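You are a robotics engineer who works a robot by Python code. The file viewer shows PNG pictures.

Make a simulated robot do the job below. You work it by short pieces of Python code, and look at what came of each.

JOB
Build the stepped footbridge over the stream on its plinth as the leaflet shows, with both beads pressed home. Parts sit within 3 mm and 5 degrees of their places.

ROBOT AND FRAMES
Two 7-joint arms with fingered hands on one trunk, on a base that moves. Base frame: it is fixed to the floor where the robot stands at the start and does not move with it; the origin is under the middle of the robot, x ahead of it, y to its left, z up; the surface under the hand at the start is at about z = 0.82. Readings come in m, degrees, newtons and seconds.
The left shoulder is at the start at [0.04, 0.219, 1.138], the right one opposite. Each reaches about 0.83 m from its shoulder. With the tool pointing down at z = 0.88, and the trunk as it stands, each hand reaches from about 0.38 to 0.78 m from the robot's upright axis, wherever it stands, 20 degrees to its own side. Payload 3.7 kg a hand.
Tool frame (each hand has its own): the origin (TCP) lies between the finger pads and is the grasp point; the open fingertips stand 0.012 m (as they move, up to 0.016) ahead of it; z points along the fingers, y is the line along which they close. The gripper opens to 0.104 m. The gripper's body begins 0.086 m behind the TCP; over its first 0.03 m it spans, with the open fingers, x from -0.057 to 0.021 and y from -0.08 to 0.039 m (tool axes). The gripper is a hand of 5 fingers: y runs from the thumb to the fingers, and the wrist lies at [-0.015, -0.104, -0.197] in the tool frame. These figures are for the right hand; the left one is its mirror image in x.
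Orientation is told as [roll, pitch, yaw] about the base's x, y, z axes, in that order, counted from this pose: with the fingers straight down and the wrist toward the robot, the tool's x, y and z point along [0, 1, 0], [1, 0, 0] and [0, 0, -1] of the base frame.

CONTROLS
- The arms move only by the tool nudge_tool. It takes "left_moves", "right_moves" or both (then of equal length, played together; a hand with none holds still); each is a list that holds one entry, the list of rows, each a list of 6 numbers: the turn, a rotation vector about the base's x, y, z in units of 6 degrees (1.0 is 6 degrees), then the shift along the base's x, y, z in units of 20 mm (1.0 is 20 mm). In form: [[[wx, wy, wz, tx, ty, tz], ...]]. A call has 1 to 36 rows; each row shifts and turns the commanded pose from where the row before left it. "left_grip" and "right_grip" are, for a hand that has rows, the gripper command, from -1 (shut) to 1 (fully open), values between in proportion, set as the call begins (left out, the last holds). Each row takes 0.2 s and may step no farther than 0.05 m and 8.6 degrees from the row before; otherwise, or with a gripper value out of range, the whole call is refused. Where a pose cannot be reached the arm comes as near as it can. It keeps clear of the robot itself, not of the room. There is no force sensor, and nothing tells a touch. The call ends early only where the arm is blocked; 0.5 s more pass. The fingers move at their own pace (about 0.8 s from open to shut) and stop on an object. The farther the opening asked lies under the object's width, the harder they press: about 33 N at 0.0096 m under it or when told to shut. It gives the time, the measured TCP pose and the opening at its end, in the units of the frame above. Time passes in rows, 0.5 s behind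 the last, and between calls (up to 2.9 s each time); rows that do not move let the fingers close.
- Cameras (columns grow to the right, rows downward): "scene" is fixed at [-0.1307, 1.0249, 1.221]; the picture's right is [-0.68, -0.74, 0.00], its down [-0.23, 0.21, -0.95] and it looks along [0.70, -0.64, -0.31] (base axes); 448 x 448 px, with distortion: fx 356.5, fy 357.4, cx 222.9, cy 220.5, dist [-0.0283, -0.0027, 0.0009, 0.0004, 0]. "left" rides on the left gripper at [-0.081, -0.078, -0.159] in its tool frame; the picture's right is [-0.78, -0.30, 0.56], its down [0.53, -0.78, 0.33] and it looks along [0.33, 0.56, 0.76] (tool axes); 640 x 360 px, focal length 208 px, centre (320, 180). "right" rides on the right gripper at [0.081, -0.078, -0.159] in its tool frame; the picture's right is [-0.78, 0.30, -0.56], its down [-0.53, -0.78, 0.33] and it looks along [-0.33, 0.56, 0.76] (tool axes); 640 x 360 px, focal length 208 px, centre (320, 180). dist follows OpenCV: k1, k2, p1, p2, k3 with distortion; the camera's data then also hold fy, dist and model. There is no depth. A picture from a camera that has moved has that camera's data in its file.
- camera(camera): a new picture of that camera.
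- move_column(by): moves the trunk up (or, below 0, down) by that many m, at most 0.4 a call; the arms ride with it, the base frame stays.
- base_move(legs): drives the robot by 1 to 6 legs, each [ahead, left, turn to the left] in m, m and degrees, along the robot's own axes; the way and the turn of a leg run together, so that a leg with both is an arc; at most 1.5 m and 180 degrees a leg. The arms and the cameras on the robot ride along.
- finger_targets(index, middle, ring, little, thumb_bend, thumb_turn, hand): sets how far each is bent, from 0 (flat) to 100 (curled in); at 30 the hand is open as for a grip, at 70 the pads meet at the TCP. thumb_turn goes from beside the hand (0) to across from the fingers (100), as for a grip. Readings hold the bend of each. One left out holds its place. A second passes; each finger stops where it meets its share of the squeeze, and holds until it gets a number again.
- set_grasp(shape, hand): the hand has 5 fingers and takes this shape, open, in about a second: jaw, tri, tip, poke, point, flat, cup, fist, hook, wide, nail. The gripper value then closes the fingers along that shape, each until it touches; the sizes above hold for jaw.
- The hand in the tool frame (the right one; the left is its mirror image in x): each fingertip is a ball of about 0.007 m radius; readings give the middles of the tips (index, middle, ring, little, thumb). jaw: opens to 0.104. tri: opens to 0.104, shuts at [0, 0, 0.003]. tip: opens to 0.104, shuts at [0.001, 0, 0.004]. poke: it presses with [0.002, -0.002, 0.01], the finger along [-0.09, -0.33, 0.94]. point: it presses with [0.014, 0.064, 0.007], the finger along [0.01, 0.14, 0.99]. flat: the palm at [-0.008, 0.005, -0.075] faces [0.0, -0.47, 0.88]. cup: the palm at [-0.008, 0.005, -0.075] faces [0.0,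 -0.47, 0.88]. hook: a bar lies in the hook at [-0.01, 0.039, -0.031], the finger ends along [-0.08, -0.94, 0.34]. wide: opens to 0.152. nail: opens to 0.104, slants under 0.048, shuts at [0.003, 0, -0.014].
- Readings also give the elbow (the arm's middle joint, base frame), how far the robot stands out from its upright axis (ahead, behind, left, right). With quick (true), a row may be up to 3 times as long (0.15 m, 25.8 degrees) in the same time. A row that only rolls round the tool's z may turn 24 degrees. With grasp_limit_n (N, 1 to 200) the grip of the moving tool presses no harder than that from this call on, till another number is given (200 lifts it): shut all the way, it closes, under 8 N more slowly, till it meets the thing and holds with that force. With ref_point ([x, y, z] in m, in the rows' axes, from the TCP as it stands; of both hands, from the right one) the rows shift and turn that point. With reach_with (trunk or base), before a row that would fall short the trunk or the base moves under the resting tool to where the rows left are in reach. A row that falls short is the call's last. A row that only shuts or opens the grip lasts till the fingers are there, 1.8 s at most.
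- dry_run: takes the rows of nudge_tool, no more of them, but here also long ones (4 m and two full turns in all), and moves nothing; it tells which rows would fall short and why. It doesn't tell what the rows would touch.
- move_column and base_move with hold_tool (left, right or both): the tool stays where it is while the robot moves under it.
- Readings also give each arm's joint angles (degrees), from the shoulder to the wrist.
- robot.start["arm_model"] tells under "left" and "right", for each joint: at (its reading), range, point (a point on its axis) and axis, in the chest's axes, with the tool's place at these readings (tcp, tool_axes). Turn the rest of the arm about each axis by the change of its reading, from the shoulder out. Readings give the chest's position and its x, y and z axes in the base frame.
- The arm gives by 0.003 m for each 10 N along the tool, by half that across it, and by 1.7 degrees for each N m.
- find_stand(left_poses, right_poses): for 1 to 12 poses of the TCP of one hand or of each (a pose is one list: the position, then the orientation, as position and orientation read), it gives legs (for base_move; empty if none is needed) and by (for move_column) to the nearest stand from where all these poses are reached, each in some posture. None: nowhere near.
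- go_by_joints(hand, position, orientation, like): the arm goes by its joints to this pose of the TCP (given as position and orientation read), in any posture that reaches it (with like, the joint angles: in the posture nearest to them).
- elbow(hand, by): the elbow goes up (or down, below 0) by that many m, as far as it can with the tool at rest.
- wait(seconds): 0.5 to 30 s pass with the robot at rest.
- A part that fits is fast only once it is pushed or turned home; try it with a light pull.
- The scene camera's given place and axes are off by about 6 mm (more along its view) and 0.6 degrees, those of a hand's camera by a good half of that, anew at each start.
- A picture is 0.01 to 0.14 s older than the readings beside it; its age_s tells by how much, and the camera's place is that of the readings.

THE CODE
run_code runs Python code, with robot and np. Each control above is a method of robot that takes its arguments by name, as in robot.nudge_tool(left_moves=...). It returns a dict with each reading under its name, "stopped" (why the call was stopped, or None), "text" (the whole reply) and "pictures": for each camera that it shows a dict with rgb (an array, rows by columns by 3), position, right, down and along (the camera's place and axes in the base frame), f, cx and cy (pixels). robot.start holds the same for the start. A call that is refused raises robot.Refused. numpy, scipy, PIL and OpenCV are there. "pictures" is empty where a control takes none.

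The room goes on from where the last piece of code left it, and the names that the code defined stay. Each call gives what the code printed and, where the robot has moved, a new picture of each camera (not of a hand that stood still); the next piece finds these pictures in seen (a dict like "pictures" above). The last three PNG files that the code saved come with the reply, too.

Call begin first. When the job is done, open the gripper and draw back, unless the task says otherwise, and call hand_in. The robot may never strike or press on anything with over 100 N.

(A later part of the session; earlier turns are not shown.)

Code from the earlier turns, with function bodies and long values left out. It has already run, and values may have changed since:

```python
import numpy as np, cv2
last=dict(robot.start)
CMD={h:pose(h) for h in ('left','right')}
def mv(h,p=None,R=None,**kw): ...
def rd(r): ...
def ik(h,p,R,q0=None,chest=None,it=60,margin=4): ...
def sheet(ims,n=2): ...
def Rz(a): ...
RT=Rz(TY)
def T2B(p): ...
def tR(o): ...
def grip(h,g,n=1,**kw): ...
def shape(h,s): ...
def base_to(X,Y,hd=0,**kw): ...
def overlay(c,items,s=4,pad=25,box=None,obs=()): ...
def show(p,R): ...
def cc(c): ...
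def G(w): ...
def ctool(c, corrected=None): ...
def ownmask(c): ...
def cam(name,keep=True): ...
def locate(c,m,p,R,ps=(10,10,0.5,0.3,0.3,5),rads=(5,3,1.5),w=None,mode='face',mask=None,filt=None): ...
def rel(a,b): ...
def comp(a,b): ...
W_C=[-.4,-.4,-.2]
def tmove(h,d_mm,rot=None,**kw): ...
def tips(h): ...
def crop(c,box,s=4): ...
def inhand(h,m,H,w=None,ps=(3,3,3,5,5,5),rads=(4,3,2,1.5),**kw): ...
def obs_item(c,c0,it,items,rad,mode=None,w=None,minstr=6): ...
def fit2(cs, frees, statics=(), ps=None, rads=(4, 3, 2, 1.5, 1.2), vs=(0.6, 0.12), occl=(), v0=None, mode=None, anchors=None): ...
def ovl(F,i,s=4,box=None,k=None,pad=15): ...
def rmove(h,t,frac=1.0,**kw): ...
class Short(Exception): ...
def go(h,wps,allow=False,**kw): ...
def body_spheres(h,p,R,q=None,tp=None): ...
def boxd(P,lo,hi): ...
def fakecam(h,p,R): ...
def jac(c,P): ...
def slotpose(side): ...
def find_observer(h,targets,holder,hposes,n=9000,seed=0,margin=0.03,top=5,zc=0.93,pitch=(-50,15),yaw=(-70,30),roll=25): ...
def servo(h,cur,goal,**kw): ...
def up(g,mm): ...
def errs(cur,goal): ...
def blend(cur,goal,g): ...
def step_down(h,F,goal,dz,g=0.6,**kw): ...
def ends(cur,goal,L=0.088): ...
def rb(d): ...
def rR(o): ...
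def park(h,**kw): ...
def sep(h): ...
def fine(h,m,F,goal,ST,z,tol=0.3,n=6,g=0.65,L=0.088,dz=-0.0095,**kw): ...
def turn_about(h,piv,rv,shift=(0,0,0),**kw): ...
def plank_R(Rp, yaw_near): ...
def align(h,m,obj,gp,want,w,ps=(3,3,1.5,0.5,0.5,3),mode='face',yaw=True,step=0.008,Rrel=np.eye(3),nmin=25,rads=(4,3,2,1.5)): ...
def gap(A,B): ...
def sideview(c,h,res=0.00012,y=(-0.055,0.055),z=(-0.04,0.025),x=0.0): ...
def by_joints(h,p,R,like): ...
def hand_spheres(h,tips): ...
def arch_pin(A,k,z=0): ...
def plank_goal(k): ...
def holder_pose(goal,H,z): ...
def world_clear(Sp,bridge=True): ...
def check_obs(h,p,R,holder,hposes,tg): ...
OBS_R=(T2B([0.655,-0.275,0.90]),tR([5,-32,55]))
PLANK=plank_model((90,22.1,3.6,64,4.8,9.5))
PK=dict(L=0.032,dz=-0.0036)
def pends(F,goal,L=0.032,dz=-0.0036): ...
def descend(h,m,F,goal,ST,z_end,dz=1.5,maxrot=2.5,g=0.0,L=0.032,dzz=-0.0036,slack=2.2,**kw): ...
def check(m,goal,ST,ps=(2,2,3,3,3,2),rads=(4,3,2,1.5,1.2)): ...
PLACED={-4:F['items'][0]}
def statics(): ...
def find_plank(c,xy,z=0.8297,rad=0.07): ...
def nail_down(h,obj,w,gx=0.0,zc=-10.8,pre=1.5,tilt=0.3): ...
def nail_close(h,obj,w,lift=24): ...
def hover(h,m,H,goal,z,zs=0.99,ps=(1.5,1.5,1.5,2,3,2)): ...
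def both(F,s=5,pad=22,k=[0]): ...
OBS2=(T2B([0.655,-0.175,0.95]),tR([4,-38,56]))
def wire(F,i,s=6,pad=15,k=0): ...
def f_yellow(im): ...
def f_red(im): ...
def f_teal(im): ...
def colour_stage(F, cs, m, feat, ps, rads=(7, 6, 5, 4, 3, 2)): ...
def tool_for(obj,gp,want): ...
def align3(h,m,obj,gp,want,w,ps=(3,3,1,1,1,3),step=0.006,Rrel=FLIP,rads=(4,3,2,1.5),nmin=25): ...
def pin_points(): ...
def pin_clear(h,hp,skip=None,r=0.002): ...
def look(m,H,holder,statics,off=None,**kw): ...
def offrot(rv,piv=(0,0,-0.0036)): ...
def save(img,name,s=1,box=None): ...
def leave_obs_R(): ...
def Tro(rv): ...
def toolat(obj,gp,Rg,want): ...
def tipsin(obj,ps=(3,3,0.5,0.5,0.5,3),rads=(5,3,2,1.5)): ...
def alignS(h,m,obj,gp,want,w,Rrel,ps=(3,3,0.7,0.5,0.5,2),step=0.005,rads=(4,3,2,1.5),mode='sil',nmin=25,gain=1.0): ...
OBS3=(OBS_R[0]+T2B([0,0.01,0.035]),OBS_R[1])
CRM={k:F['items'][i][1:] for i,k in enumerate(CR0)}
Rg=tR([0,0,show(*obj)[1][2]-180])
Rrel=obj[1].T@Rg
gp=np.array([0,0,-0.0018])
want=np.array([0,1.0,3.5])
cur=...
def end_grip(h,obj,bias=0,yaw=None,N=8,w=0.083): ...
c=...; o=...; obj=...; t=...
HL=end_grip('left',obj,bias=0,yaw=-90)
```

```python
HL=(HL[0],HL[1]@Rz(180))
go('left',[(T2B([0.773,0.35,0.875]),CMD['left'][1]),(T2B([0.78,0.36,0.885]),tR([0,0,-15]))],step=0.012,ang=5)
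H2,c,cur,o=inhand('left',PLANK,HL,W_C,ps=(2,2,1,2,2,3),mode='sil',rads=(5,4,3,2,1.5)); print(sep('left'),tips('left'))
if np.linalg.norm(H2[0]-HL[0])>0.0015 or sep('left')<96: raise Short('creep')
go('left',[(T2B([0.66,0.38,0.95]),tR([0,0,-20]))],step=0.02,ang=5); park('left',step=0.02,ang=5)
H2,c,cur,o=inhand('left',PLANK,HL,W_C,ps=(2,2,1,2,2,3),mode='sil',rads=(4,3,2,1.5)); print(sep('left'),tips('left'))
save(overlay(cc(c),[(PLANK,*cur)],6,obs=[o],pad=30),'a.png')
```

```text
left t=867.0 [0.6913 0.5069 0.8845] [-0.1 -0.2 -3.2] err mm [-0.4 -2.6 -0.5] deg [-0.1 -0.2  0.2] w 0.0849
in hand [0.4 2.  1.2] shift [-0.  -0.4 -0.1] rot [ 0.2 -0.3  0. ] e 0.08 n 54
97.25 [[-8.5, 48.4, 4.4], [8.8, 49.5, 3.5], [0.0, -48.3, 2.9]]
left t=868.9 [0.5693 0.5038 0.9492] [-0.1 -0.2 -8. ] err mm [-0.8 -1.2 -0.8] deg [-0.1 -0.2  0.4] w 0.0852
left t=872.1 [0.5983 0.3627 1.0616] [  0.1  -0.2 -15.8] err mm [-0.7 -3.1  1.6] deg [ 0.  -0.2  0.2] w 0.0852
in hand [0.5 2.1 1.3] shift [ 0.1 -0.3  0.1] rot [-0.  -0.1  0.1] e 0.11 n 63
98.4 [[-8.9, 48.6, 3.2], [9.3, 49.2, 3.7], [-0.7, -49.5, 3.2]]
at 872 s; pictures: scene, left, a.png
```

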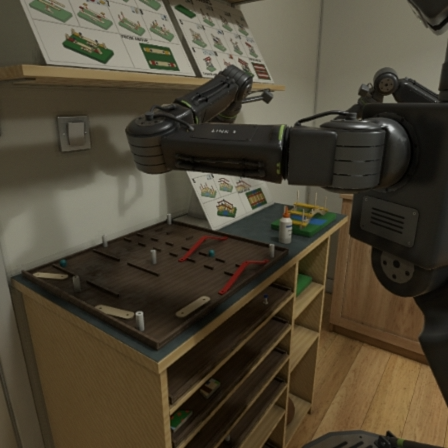

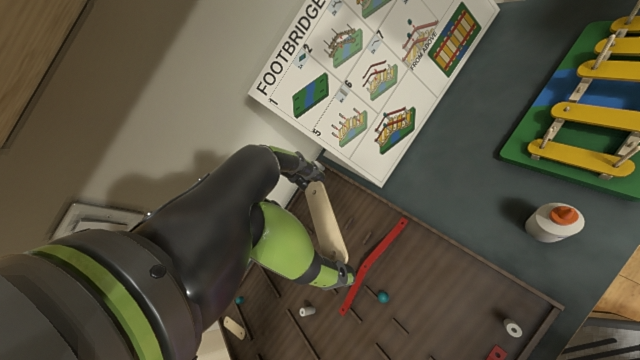

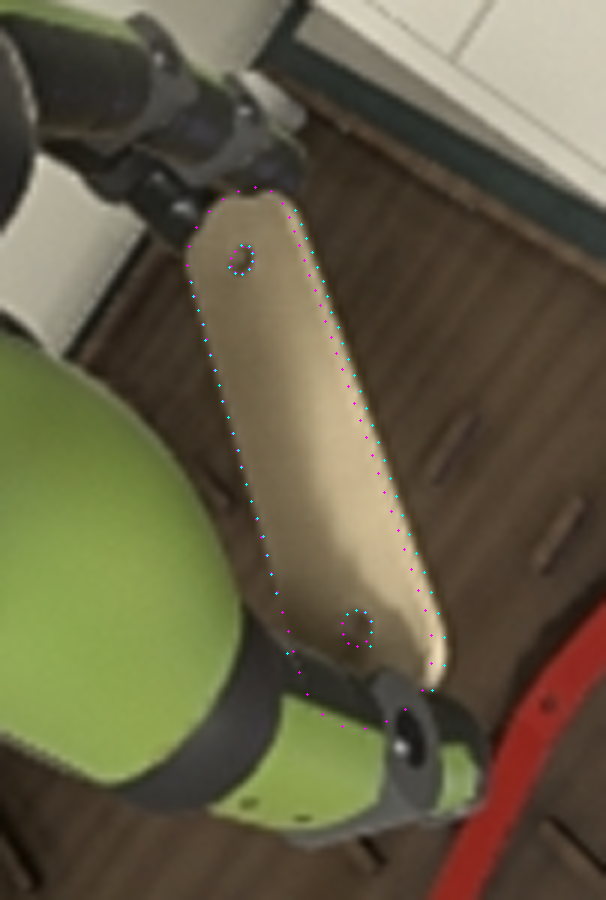

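```python
base_to(0.02,0.12,-27.6); base_to(0.0,-0.14,0); print(sep('left'))
goal=plank_goal(1); hp=holder_pose(goal,HL,3); print(show(*hp),np.round(ik('left',*hp)[0]),pin_clear('left',hp),pin_clear('left',holder_pose(goal,HL,20)))
tg=[comp(up(goal,10),(np.array([s*0.032,0,0]),np.eye(3)))[0] for s in (1,-1)]
for ob in (OBS_R,OBS3,OBS2): check_obs('right',*ob,'left',[hp],tg)
Sp=body_spheres('left',*hp,ik('left',*hp)[0]); print({k:round(v,3) for k,v in world_clear(Sp).items()})
```

```text
base (array([0.0189, 0.1129]), -27.799999999999997) t 874.3 [0.588, 0.357, 0.517, 0.546]
base (array([ 0.004 , -0.1321]), 0.5999999999999996) t 878.1 [0.588, 0.357, 0.517, 0.546]
98.5
(array([535.8, -64.6, 885.7]), array([179.5,   0.2,  91.2])) [ 75.  29. -82. 103.  41. -82.  75.] (np.float64(9.0), array([-25.,  34., -48.])) (np.float64(14.7), array([-24.,  34.,   5.]))
[ 57.  33. -47.  61. 113. -49. -60.] 0.0001 cam [ 0.512 -0.363  0.999] bridge 0.06 gap 0.181 uv [[185.0, 89.0], [112.0, 59.0]] hid [False False]
[ 59.  34. -48.  64. 110. -49. -54.] 0.0 cam [ 0.512 -0.353  1.034] bridge 0.053 gap 0.172 uv [[177.0, 118.0], [104.0, 95.0]] hid [False False]
[ 59.  28. -50.  69. 106. -39. -49.] 0.0 cam [ 0.506 -0.271  1.032] bridge 0.016 gap 0.093 uv [[175.0, 176.0], [82.0, 158.0]] hid [False False]
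{'table': np.float64(0.052), 'tray': np.float64(0.177), 'bottle': np.float64(0.087), 'bridge': np.float64(-0.032), 'leaflet': np.float64(0.157), 'wall': np.float64(0.341), 'shelf': np.float64(0.257), 'scenecam': np.float64(0.738), 'cabinet': np.float64(0.587), 'drawers': np.float64(0.631)}
at 878 s; pictures: scene, right, left
```

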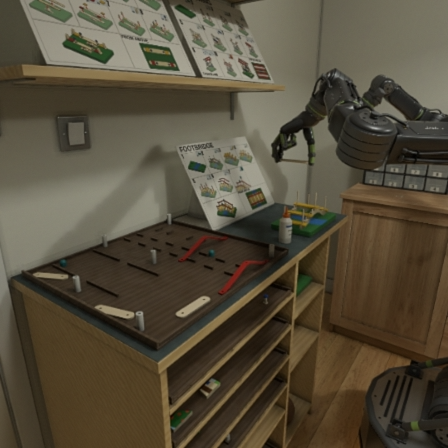

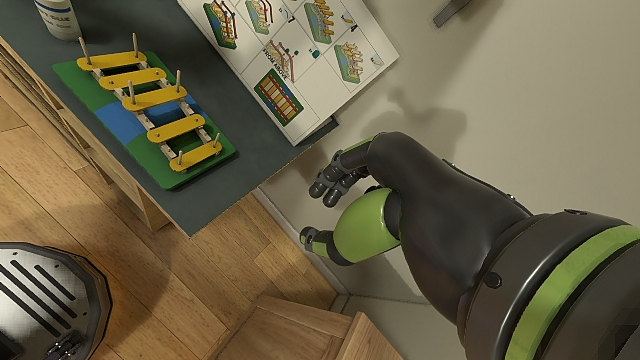

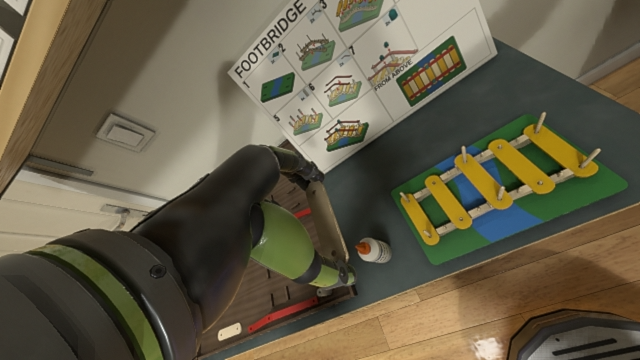

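```python
go('right',[(T2B([0.62,-0.33,1.0]),tR([5,-20,45])),OBS3],step=0.025)
ST=statics(); hp=holder_pose(goal,HL,68)
go('left',[(np.r_[hp[0][:2],1.01],hp[1]),hp],step=0.02,ang=6)
kw=dict(ps=(1,1,1,1,1,1))
F=look(PLANK,HL,'left',ST,ps=(1.5,1.5,1.5,2,2,2),rads=(3,2,1.5,1.2)); print(errs(F['cur'],goal))
servo('left',F['cur'],up((goal[0]+T2B([0,0.001,0]),goal[1]),22),step=0.01)
F=look(PLANK,F['H'],'left',ST,**kw); print(errs(F['cur'],goal),sep('left')); save(sheet([wire(F,0,pad=25),wire(F,1,pad=30)]),'a.png')
```

```text
right t=881.3 [ 0.6957 -0.1277  0.9349] [  5.  -31.9  66.4] err mm [ 0.8  0.2 -0.1] deg [-0.1  0.  -0.2] w 0.026
left t=884.1 [0.538  0.0429 0.9485] [-0.3 -0.4 12.6] err mm [ 0.2 -1.6 -2.2] deg [-0.1  0.1 -0.2] w 0.0859
 hand shift [0.1 0.2 0.2] [-0.2 -2.4  0.5] e 0.19 [73, 79]
(array([ 1.9 , -1.82, 66.65]), array([-2.3 ,  0.03, -0.75]))
left t=885.6 [0.5355 0.0461 0.906 ] [ 2.  -0.6 13.4] err mm [ 0.1 -0.6 -0.1] deg [-0.1  0.  -0.2] w 0.0859
 hand shift [-0.2 -0.2 -0.2] [ 0.  -0.3  0. ] e 0.20 [56, 58]
(array([-1.  ,  1.62, 23.43]), array([-0.35, -0.06,  0.02])) 96.6
at 886 s; pictures: scene, right, left, a.png
```

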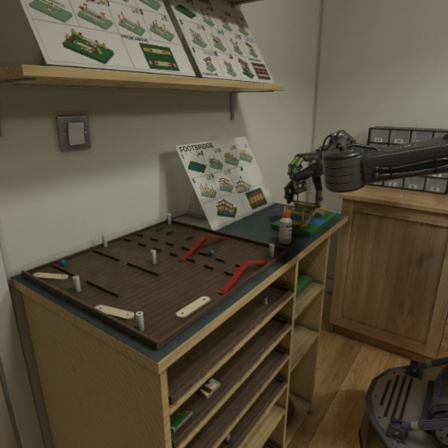

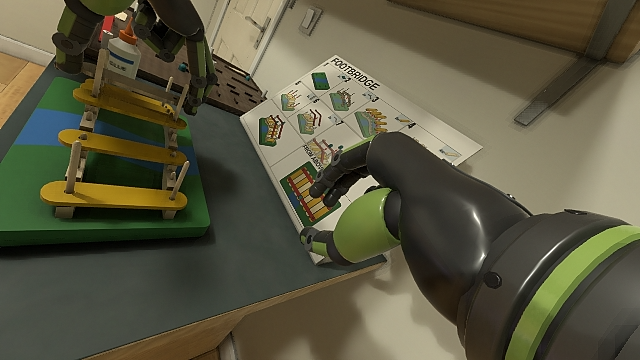

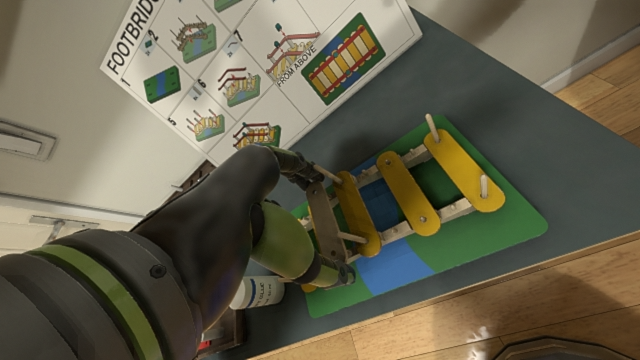

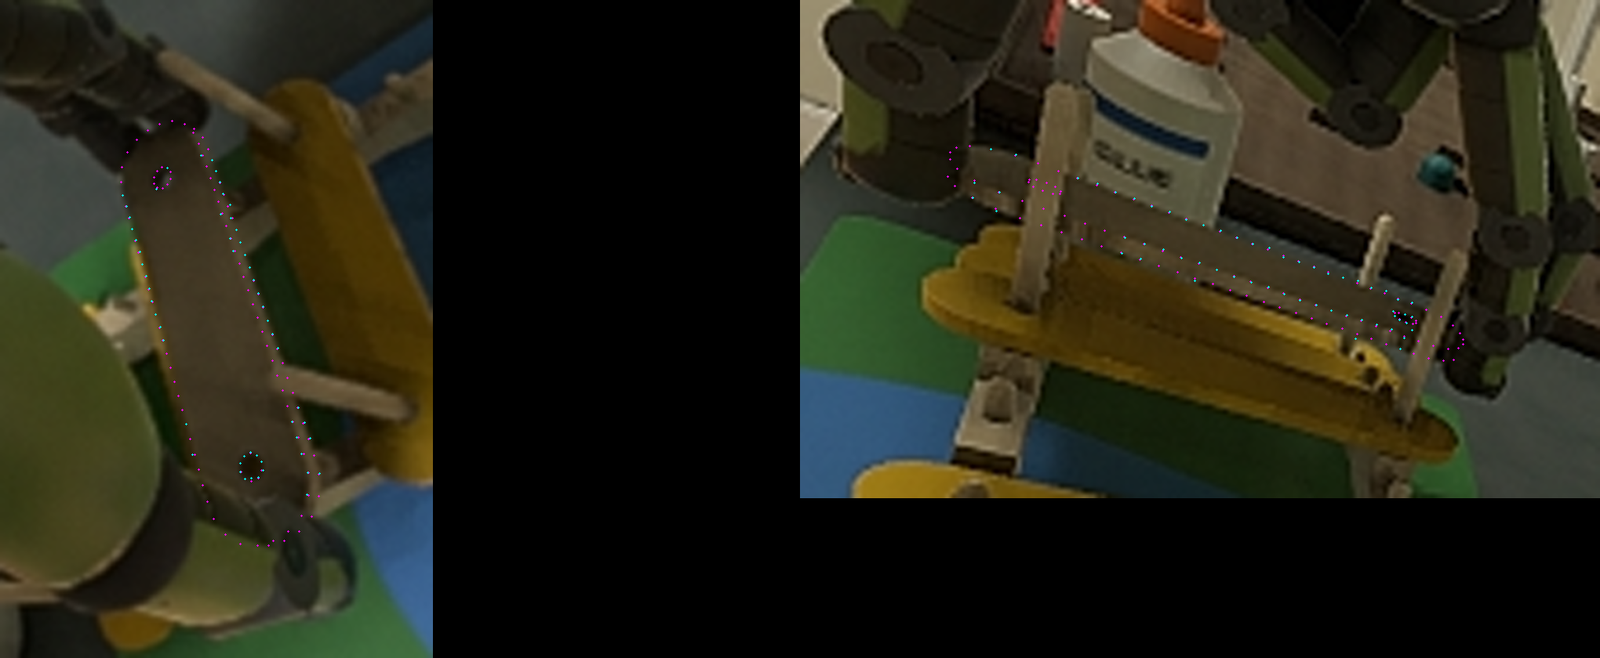

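```python
kw=dict(ps=(0.4,0.4,0.4,0.5,0.5,0.5)); gb=(goal[0]+T2B([0,0.0002,0]),goal[1])
servo('left',F['cur'],up((goal[0]+T2B([0,0.0006,0]),goal[1]),14),step=0.005,quiet=True); F=look(PLANK,F['H'],'left',ST,**kw)
F,ok=fine('left',PLANK,F,gb,ST,z=10.6,tol=0.5,**PK,**kw); print(ok)
if ok: F,ok=descend('left',PLANK,F,gb,ST,3.5,maxrot=2.5,**kw); print(ok)
print(sep('left'),tips('left')); save(sheet([wire(F,0,pad=25),wire(F,1,pad=30)]),'a.png')
```

```text
hand shift [0.1 0.1 0.2] [ 0.1  0.2 -0.1] e 0.21 [59, 67]
  ends [[0.7, 0.29, 15.21], [0.7, 0.06, 15.14]] rot [-0.13 -0.07  0.21]
 hand shift [ 0.4  0.1 -0.1] [ 0.2 -0.1  0.3] e 0.20 [59, 55]
  ends [[-0.6, 1.0, 8.86], [-0.6, 1.16, 9.11]] rot [ 0.18  0.22 -0.14]
 hand shift [0.1 0.  0.1] [0.  0.3 0. ] e 0.20 [62, 71]
  ends [[0.69, 0.48, 10.99], [0.69, 0.69, 11.25]] rot [ 0.52  0.23 -0.19]
 hand shift [-0.1  0.1  0. ] [-0.  -0.1 -0.2] e 0.20 [65, 72]
  ends [[0.41, -0.11, 10.65], [0.41, -0.11, 10.62]] rot [ 0.24 -0.02 -0.01]
True
  ends [[0.2, -0.1, 9.8], [0.2, -0.2, 9.6]] rot [ 0.1  -0.21  0.06] slip [ 0.  -0.   0.1] [-0.  0. -0.] lag 0.5
  ends [[-0.1, -0.5, 8.6], [-0.1, -0.6, 8.6]] rot [-0.17 -0.06  0.11] slip [-0.1 -0.1 -0.3] [ 0.1 -0.1 -0.1] lag 1.0
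  ends [[-0.1, -0.0, 6.3], [-0.1, -0.3, 6.2]] rot [-0.54 -0.06  0.26] slip [ 0.1 -0.   0. ] [ 0.2 -0.6 -0.2] lag 0.1
  ends [[-0.2, -0.3, 5.7], [-0.2, -0.4, 5.6]] rot [-0.77 -0.13  0.06] slip [ 0. -0.  0.] [ 0.1 -0.8 -0.1] lag 1.0
  ends [[-0.1, -0.5, 3.4], [-0.1, -0.6, 3.2]] rot [-0.86 -0.15  0.04] slip [ 0.  -0.1 -0.1] [ 0.  -0.9 -0. ] lag 0.2
True
96.9 [[-7.7, 48.4, 4.8], [9.3, 49.2, 3.7], [-0.7, -48.1, 2.1]]
at 891 s; pictures: scene, left, a.png
```

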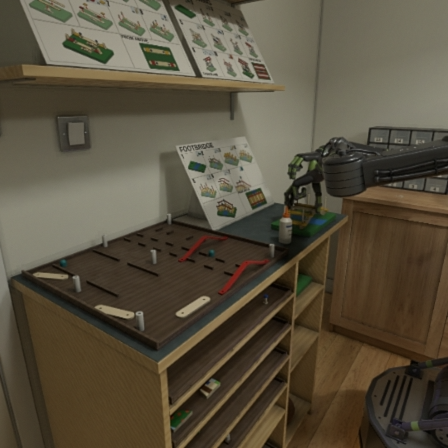

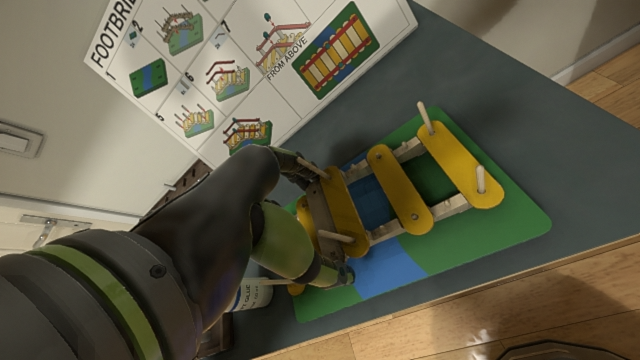

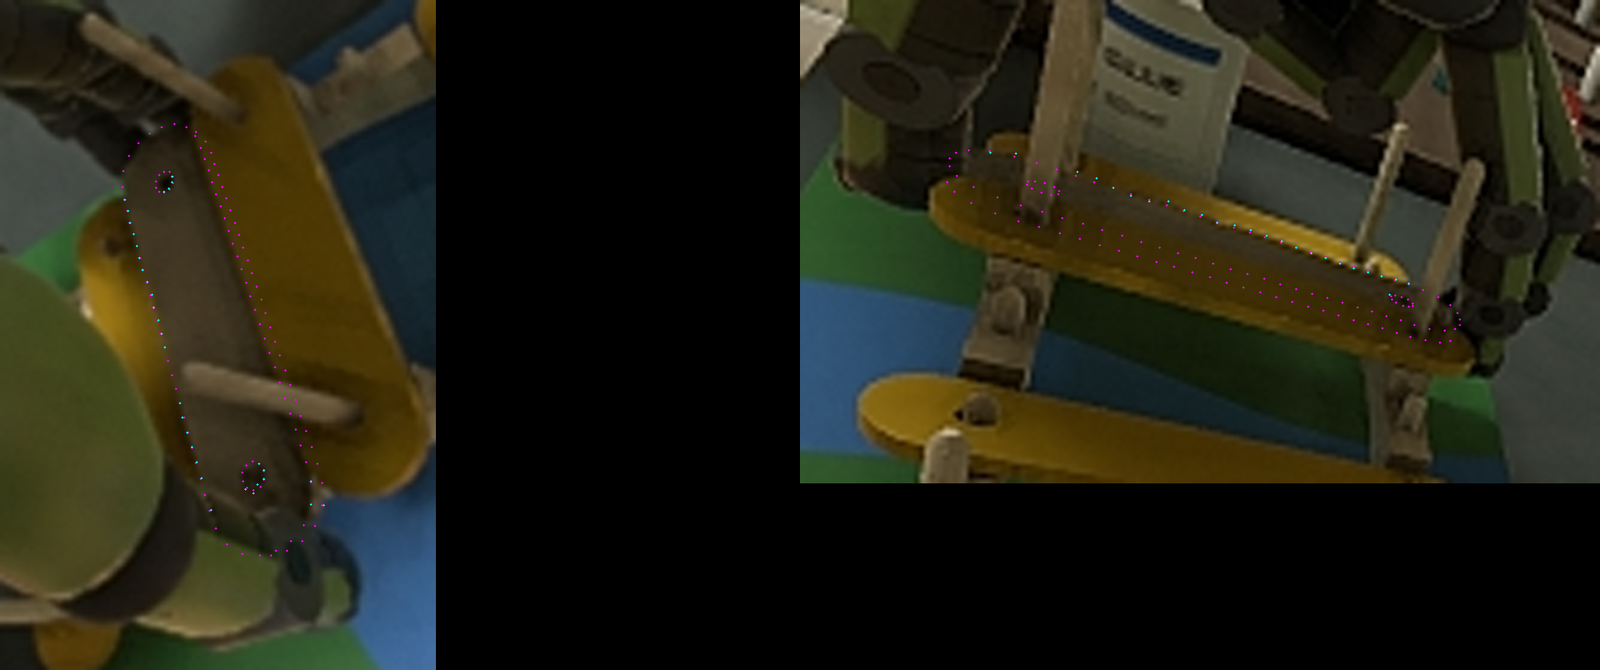

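```python
def bright(im,g=None):
    im=im.astype(np.float32); g=g or 235/np.percentile(im,97); return np.clip(im*g,0,255).astype(np.uint8)
def avgcam(n,k=4):
    cs=[cam(n,False) for i in range(k)]; c=dict(cs[-1]); c['rgb']=np.mean([x['rgb'].astype(np.float32) for x in cs],0).astype(np.uint8); return c
cl=avgcam('left'); cr=avgcam('right')
save(sheet([bright(crop(cl,(295,165,375,285),8),2.2),bright(crop(cr,(70,75,200,150),8),2.2)]),'a.png')
```

```text
at 891 s; pictures: a.png
```

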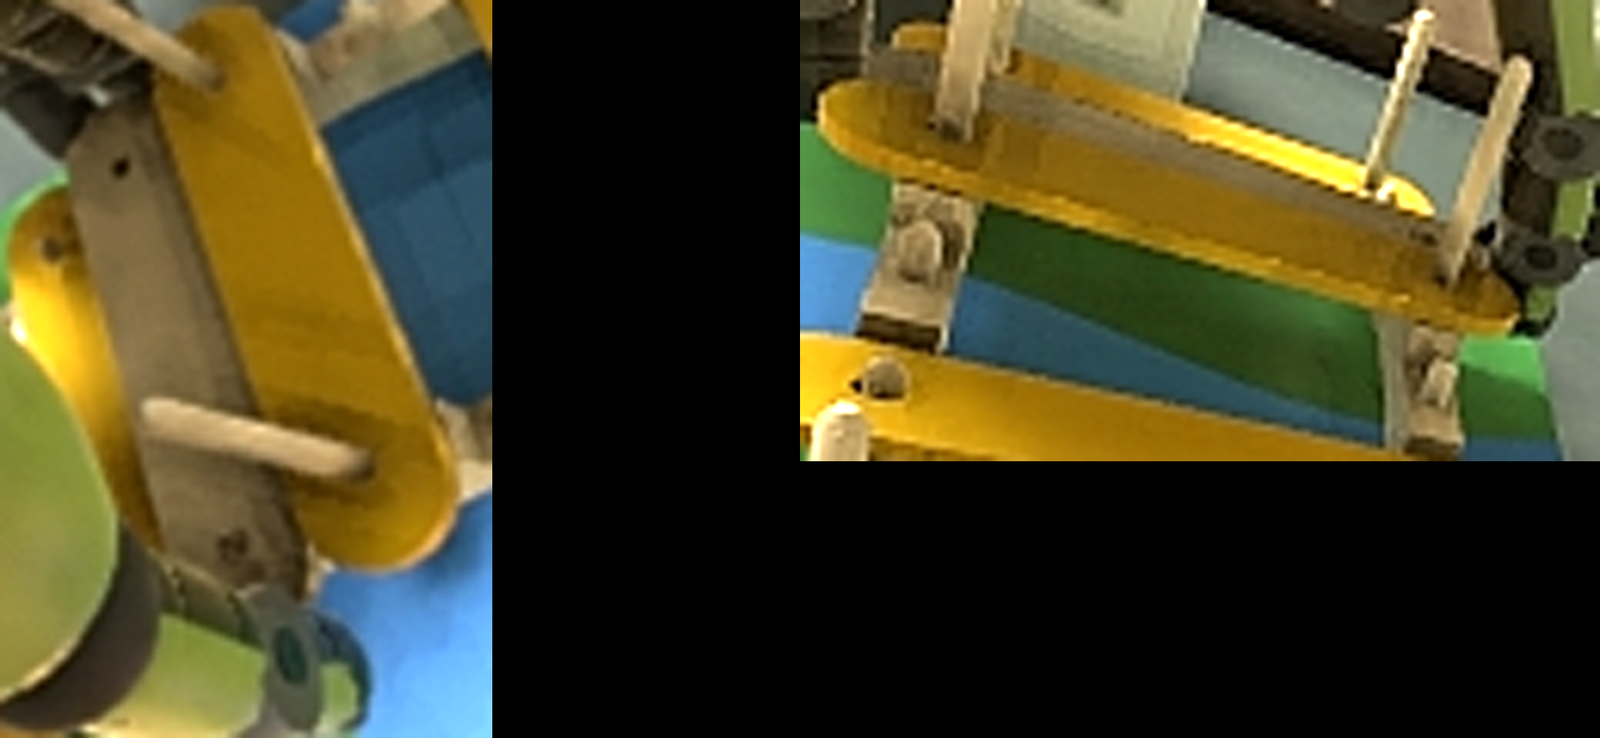

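```python
grip('left',G(0.097),n=3); print(sep('left'))
mv('left',CMD['left'][0]+T2B([0,0.002,0.07]),step=0.008)
mv('left',CMD['left'][0]+T2B([0,0.07,0.0]),step=0.02)
F=check(PLANK,goal,ST,rads=(2.5,2,1.5,1.2)); save(sheet([wire(F,0,pad=35),wire(F,1,pad=35)]),'a.png')
```

```text
110.0
left t=894.7 [0.5352 0.0444 0.9555] [ 2.2 -0.8 13.5] err mm [-0.7 -2.2  0.1] deg [ 0.1  0.1 -0.1] w 0.0975
left t=895.8 [0.522  0.1144 0.9549] [ 1.9 -0.8 13.3] err mm [ 0.2 -0.8 -0.5] deg [-0.1  0.  -0.3] w 0.0975
check (array([-0.16, -0.19, -0.25]), array([ 1.74, -0.06,  0.7 ])) e 0.21 [95, 23]
at 896 s; pictures: scene, left, a.png
```

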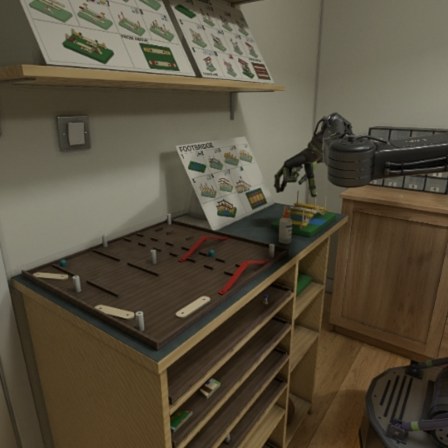

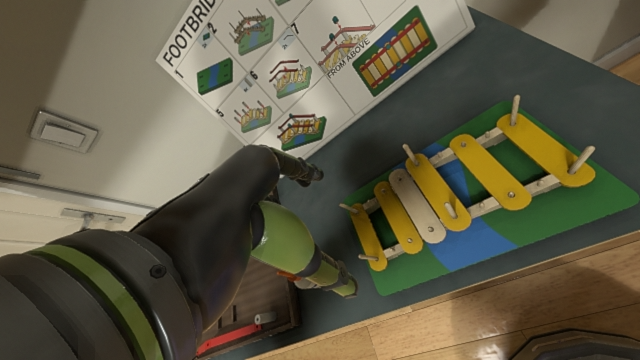

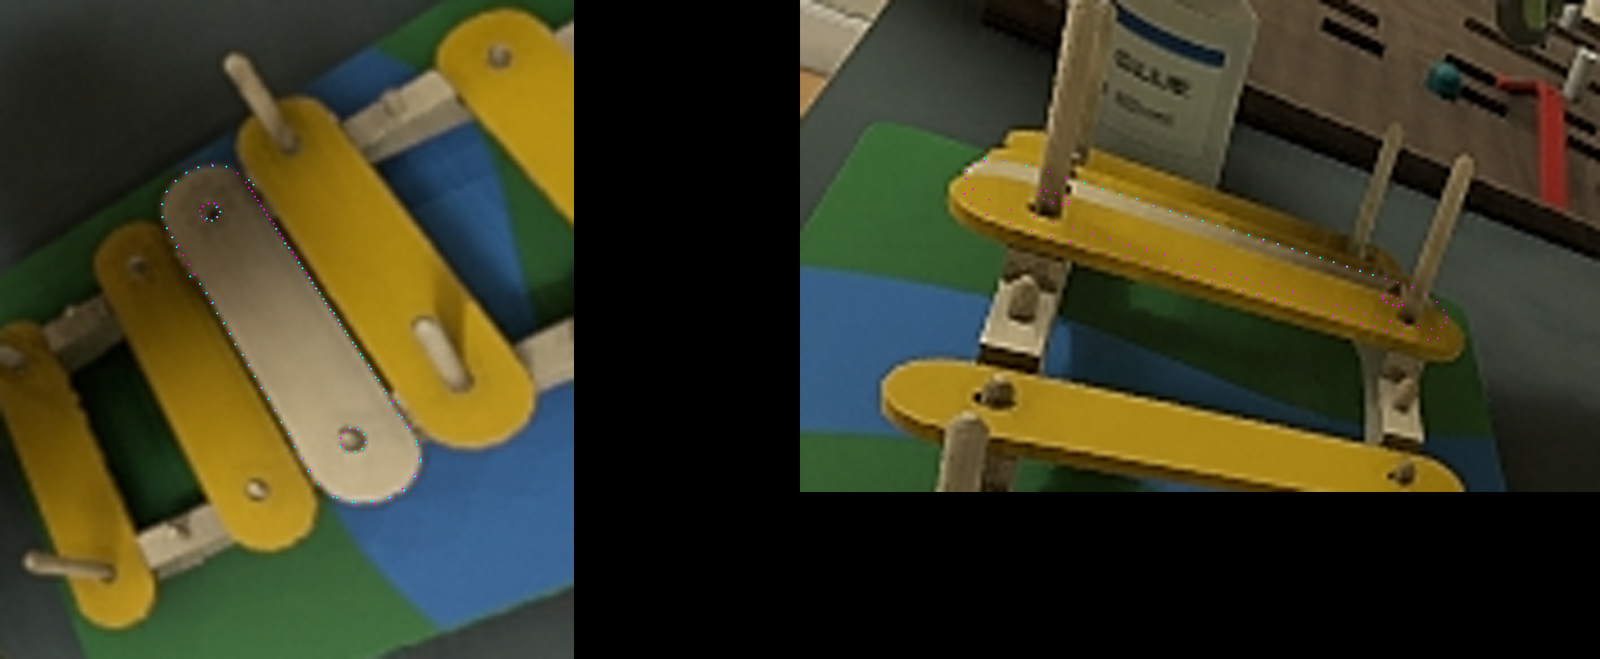

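```python
PLACED[1]=(PLANK,goal[0]+goal[1]@[-0.0001,-0.0002,0],goal[1])
leave_obs_R(); park('left')
base_to(0.02,0.33,0)
r=rd(robot.finger_targets(hand='left',index=100,middle=100,ring=100,little=100,thumb_bend=14,thumb_turn=100)); r=rd(robot.wait(seconds=1.5)); print(np.round(np.array(last['left_fingertips'])*1000,1),r['left_bend'])
c=cam('left'); save(c['rgb'],'a.png',2)
```

```text
right t=898.1 [ 0.566  -0.2408  1.0802] [ 0.1 -0.2 31.9] err mm [ 0.3 -2.8  0.2] deg [ 0.2 -0.1 -0.3] w 0.026
left t=899.6 [0.498  0.1774 1.0613] [-0.1 -0.1 12.1] err mm [1.5 0.6 1.3] deg [-0.1 -0.1 -0.1] w 0.0975
base (array([0.0225, 0.3321]), 0.09999999999999964) t 902.9 [0.594, 0.358, 0.518, 0.543]
[[ -6.6   8.8   5.2]
 [ 11.1  13.1  -3.6]
 [ 24.7  -9.5 -61.9]
 [ 36.5  -9.5 -67.1]
 [ -0.7 -72.5  -4.1]] [67.0, 70.0, 100.0, 100.0, 15.0, 96.0]
at 906 s; pictures: scene, right, left, a.png
```

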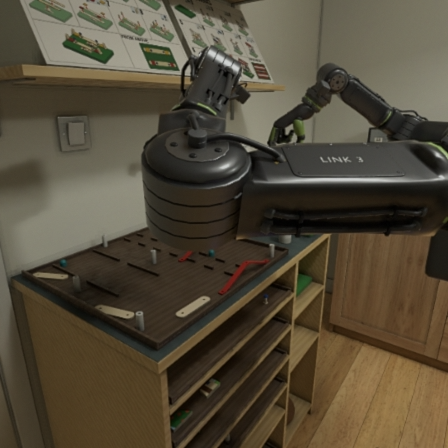

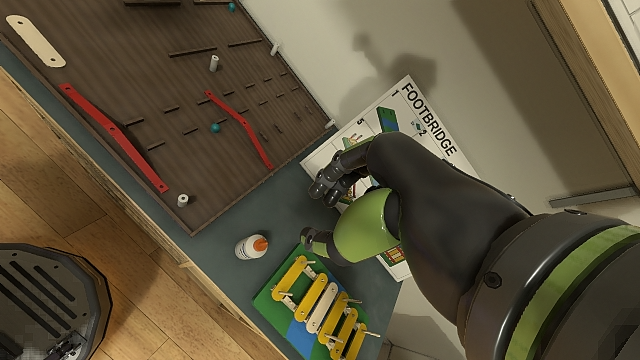

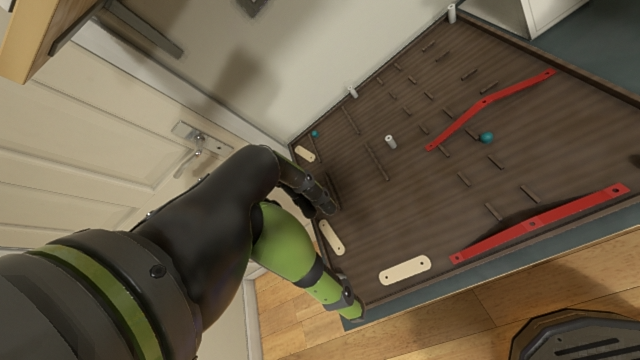

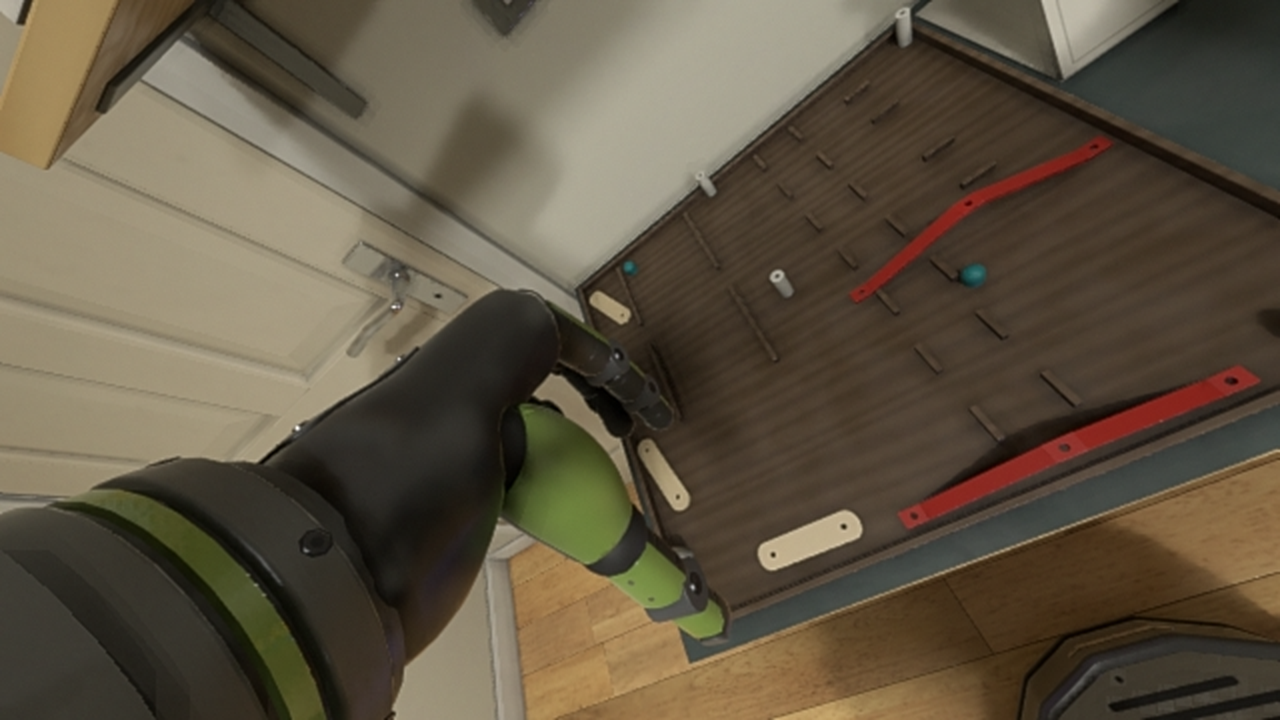

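```python
grip('left',1.0,n=1,grasp_limit_n=200); shape('left','jaw')
r=rd(robot.finger_targets(hand='left',index=95,middle=95,ring=95,little=95,thumb_bend=12,thumb_turn=100)); print(np.round(np.array(last['left_fingertips'])*1000,1),r['left_bend'])
r=rd(robot.wait(seconds=2)); print(np.round(np.array(last['left_fingertips'])*1000,1),r['left_bend'])
```

```text
[[ -6.4   1.2   3. ]
 [  9.9   0.7  -9.9]
 [ 26.   -1.2  -9.5]
 [ 38.2   0.9 -14. ]
 [ -0.7 -73.2  -4.5]] [71.0, 76.0, 75.0, 73.0, 16.0, 95.0]
[[ -3.5 -16.1 -24. ]
 [  8.3 -11.5 -48.4]
 [ 24.2 -15.  -53.6]
 [ 32.2 -17.4 -46.8]
 [ -0.7 -73.2  -4.5]] [84.0, 95.0, 95.0, 89.0, 14.0, 96.0]
at 916 s; pictures: scene, left
```

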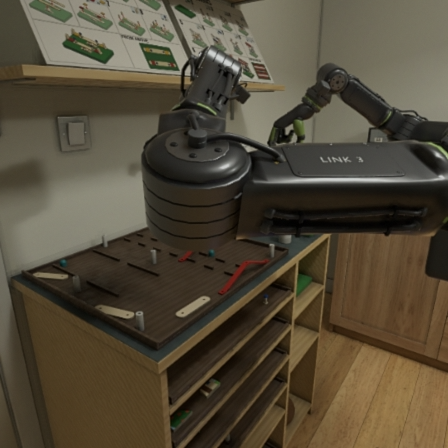

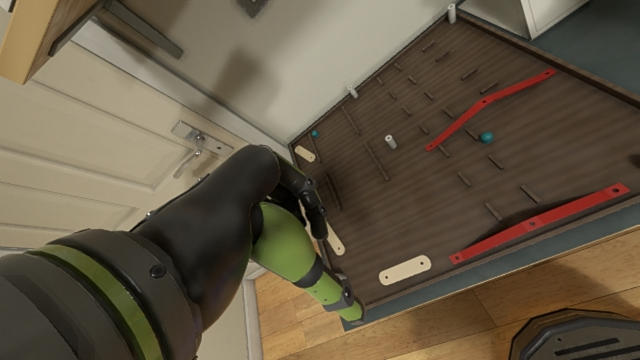

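```python
r=rd(robot.wait(seconds=3)); print(np.round(np.array(last['left_fingertips'])*1000,1),r['left_bend'])
th=np.array(last['left_fingertips'])[4]
obj=(np.r_[CRM[1][0][:2],0.8297],RT@Rz(88.8)); Rg=tR([0,3,0])
go('left',[(obj[0]+[0,0,0.08]-Rg@th,Rg),(obj[0]+[0,0,0.03]-Rg@th,Rg)],step=0.02)
def thumbin(obj,ps=(4,4,0.3,0.3,0.3,4),rads=(6,4,3,2,1.5)):
    c=cam('left'); c['mask']=ownmask(dict(c)); p1,R1,o=locate(c,PLANK,*obj,ps=ps,w=W_C,mode='sil',rads=rads); pt,Rt=ctool(c); tp=np.array(last['left_fingertips']); t=((tp[4]@Rt.T+pt)-p1)@R1*1000
    print(show(p1,R1),'e %.2f n %d'%(o['e'],o['n']),'thumb',np.round(t,1).tolist(),'cmd-read z %.1f'%((CMD['left'][0][2]-pt[2])*1000),np.round(tp[4]*1000,1)); return (p1,R1),c,o,t
obj,c,o,t=thumbin(obj); save(overlay(cc(c),[(PLANK,*obj)],5,obs=[o],pad=50),'a.png')
```

```text
[[ -5.4 -11.8 -49.7]
 [  8.3 -11.5 -48.4]
 [ 24.2 -15.  -53.6]
 [ 33.5 -13.3 -59. ]
 [ -0.8 -74.5  -4. ]] [95.0, 95.0, 95.0, 95.0, 13.0, 96.0]
left t=921.4 [0.4564 0.6452 0.8515] [ 0.2  3.2 11.7] err mm [ 1.2 -1.2 -0.3] deg [0.2 0.2 0.1] w 0.0619
(array([501.9, 541.3, 829.6]), array([-0. , -0. , 88.2])) e 0.11 n 50 thumb [-1.4, -1.8, 29.6] cmd-read z 1.6 [ -1.4 -73.8  -5. ]
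at 921 s; pictures: scene, left, a.png
```

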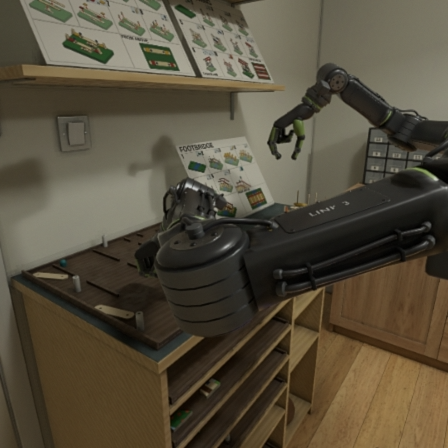

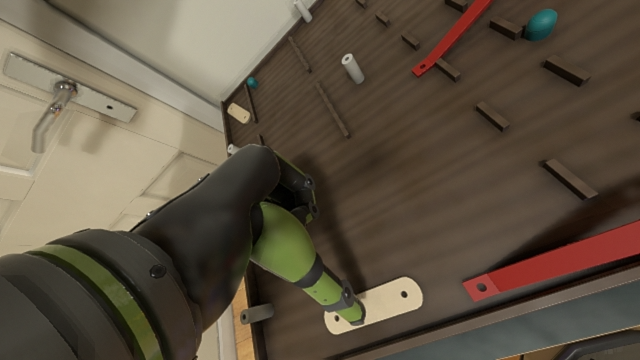

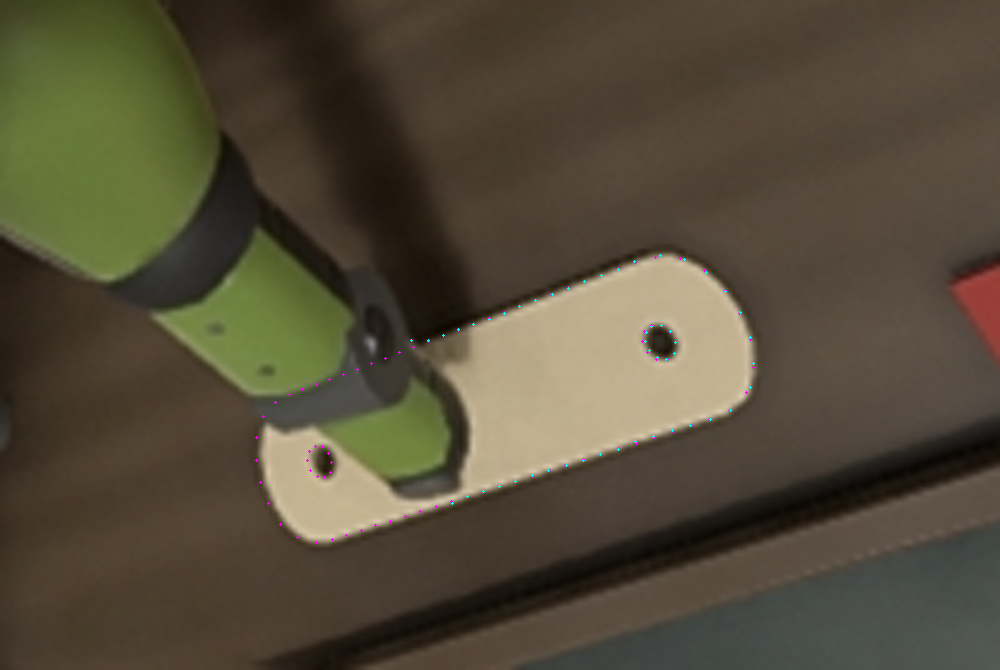

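```python
def thumb_press(obj,at=(0,0),pre=5.5):
    obj,c,o,t=thumbin(obj)
    mv('left',CMD['left'][0]+obj[1]@(np.r_[at,11]-t)*1e-3,step=0.008,quiet=True); obj,c,o,t=thumbin(obj)
    mv('left',CMD['left'][0]+obj[1]@(np.r_[at,pre]-t)*1e-3,step=0.003,quiet=True); obj,c,o,t=thumbin(obj)
    return obj,c,o,t
obj,c,o,t=thumb_press(obj,(0,3))
mv('left',CMD['left'][0]+T2B([0.010,0,0]),step=0.004,quiet=True)
obj2,c,o,t=thumbin((obj[0]+T2B([0.005,0,0]),obj[1]),ps=(6,6,0.3,0.3,0.3,6),rads=(10,8,6,4,3,2,1.5)); save(overlay(cc(c),[(PLANK,*obj2)],5,obs=[o],pad=50),'a.png')
```

```text
(array([501.9, 541.4, 829.6]), array([-0. , -0.1, 88.2])) e 0.11 n 50 thumb [-1.4, -1.8, 29.7] cmd-read z 1.6 [ -1.4 -73.8  -5. ]
(array([502.7, 541.6, 829.4]), array([-0. , -0.2, 88.2])) e 0.24 n 42 thumb [0.7, 3.3, 10.5] cmd-read z 2.1 [ -1.4 -73.8  -5. ]
(array([502.6, 540.4, 829.4]), array([-0. , -0.2, 88.4])) e 0.12 n 43 thumb [-0.9, 3.5, 7.8] cmd-read z 0.1 [ -1.4 -73.8  -5. ]
(array([509.7, 536.3, 829.4]), array([-0. , -0.1, 88.7])) e 0.13 n 57 thumb [-4.9, -2.7, 6.4] cmd-read z -1.3 [-11.6 -70.3  -2.2]
at 924 s; pictures: scene, left, a.png
```

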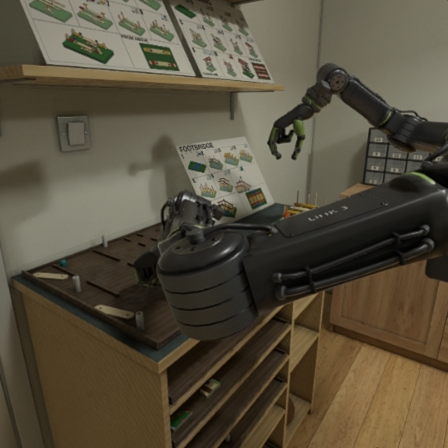

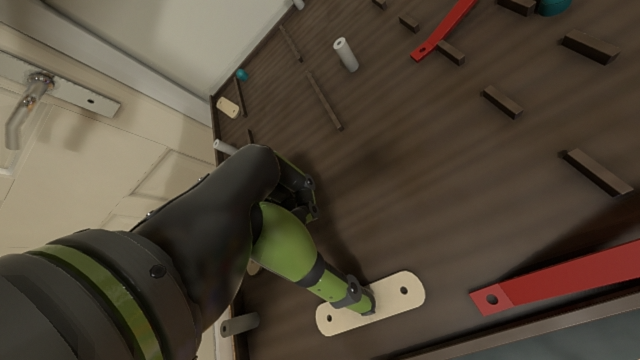

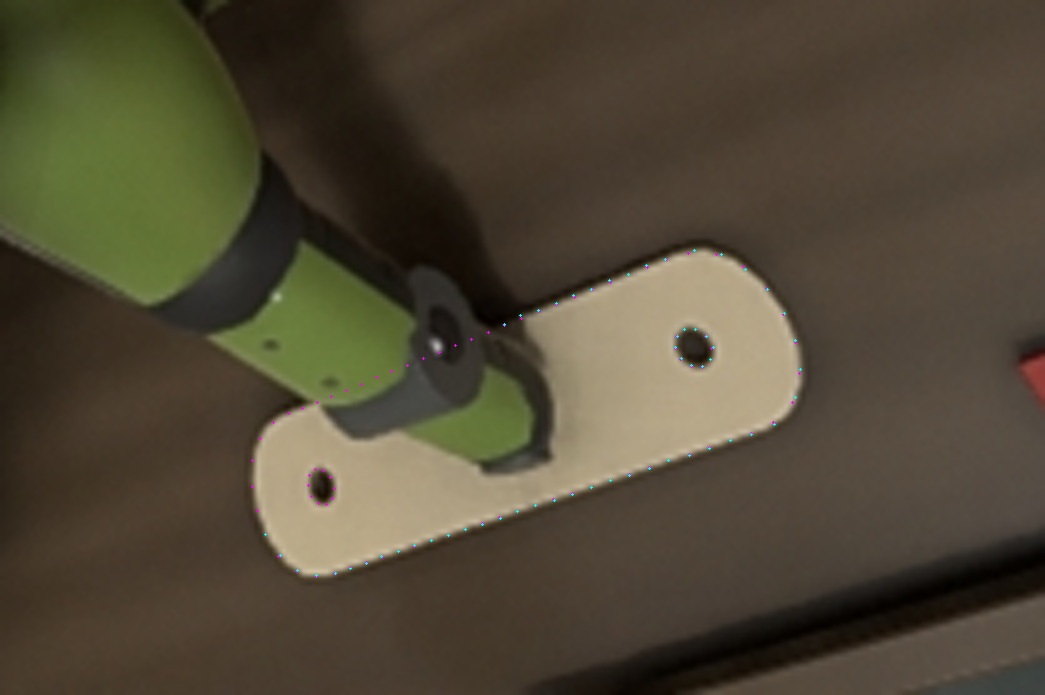

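```python
obj=obj2
def thumb_drag(obj,tgt,step=0.012,n=12):
    for k in range(n):
        d=T2B(np.r_[tgt,0])-obj[0]; d[2]=0; L=np.linalg.norm(d)
        if L<0.004: break
        d*=min(1,step/L); mv('left',CMD['left'][0]+d,step=0.004,quiet=True)
        obj,c,o,t=thumbin((obj[0]+0.8*d,obj[1]),ps=(6,6,0.3,0.3,0.3,6),rads=(10,8,6,4,3,2,1.5))
        if abs(t[1])>8.5 or abs(t[0])>30 or o['n']<25: print('slip'); break
    save(overlay(cc(c),[(PLANK,*obj)],5,obs=[o],pad=50),'a.png'); return obj
obj=thumb_drag(obj,[0.56,0.535])
```

```text
(array([516.5, 532.2, 829.3]), array([-0. ,  0.1, 89.6])) e 0.14 n 59 thumb [-5.0, -5.9, 7.0] cmd-read z -0.5 [-14.6 -70.8  -3.4]
(array([526.8, 529.2, 829.3]), array([-0. ,  0.1, 89.8])) e 0.12 n 66 thumb [-7.3, -10.3, 7.9] cmd-read z -1.3 [-19.3 -69.2  -3.9]
slip
at 926 s; pictures: scene, left, a.png
```

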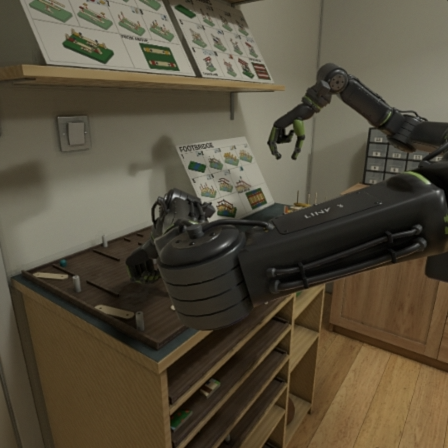

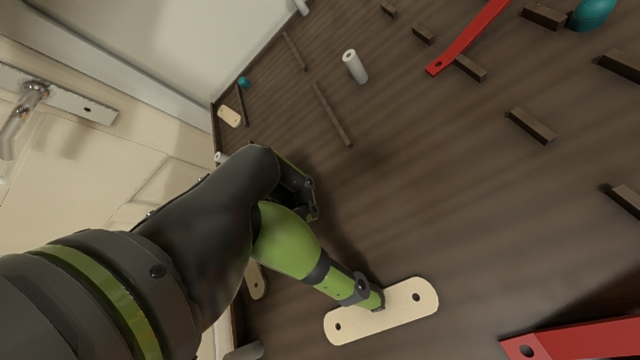

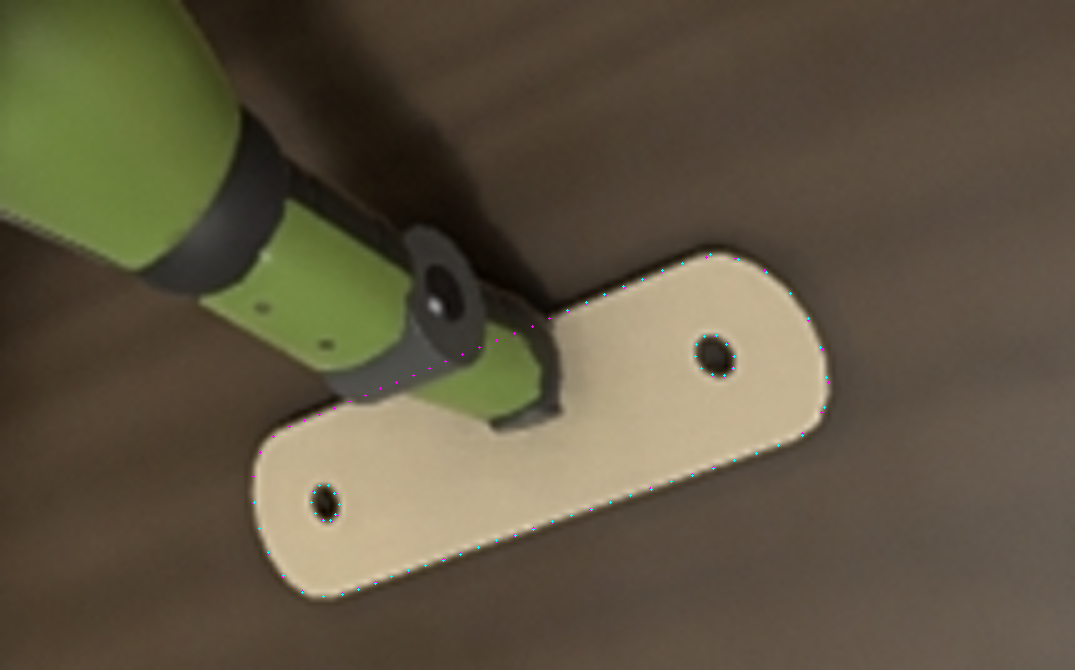

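```python
def thumb_up(d=0.015):
    mv('left',CMD['left'][0]+[0,0,d],step=0.006,quiet=True); r=rd(robot.finger_targets(hand='left',thumb_bend=12,thumb_turn=100)); print(np.round(np.array(last['left_fingertips'])[4]*1000,1))
thumb_up()
obj,c,o,t=thumb_press(obj,(0,6),pre=6)
obj=thumb_drag(obj,[0.55,0.527])
thumb_up(0.03); obj,c,o,t=thumbin(obj); CRM[1]=obj
```

```text
[ -0.8 -71.8  -2.9]
(array([528.2, 527.6, 829.3]), array([-0. ,  0.2, 89.8])) e 0.11 n 63 thumb [13.4, -6.5, 19.4] cmd-read z 1.2 [ -0.8 -71.8  -2.9]
(array([527.4, 527.8, 829.3]), array([-0. ,  0.2, 89.7])) e 0.16 n 42 thumb [-1.2, 7.5, 11.8] cmd-read z 1.0 [ -1.1 -73.6  -3.5]
(array([528.6, 528.6, 829.4]), array([-0. ,  0.2, 89.5])) e 0.20 n 42 thumb [0.7, 6.5, 9.3] cmd-read z -0.2 [ -0.2 -74.2  -5.3]
(array([532.5, 528.7, 829.2]), array([-0. ,  0.3, 89.7])) e 0.12 n 60 thumb [-4.1, -5.3, 7.2] cmd-read z 0.5 [ -6.3 -70.7  -3.8]
(array([538.3, 522.6, 829.2]), array([-0. ,  0.4, 90.3])) e 0.12 n 66 thumb [-7.8, -9.6, 6.7] cmd-read z 0.4 [-12.4 -70.2  -3. ]
slip
[ -1.1 -74.3  -4.7]
(array([537.4, 524. , 829.3]), array([-0. ,  0.4, 90.3])) e 0.16 n 61 thumb [3.6, -6.0, 37.6] cmd-read z 0.9 [ -1.1 -74.3  -4.7]
at 935 s; pictures: scene, left, a.png
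```

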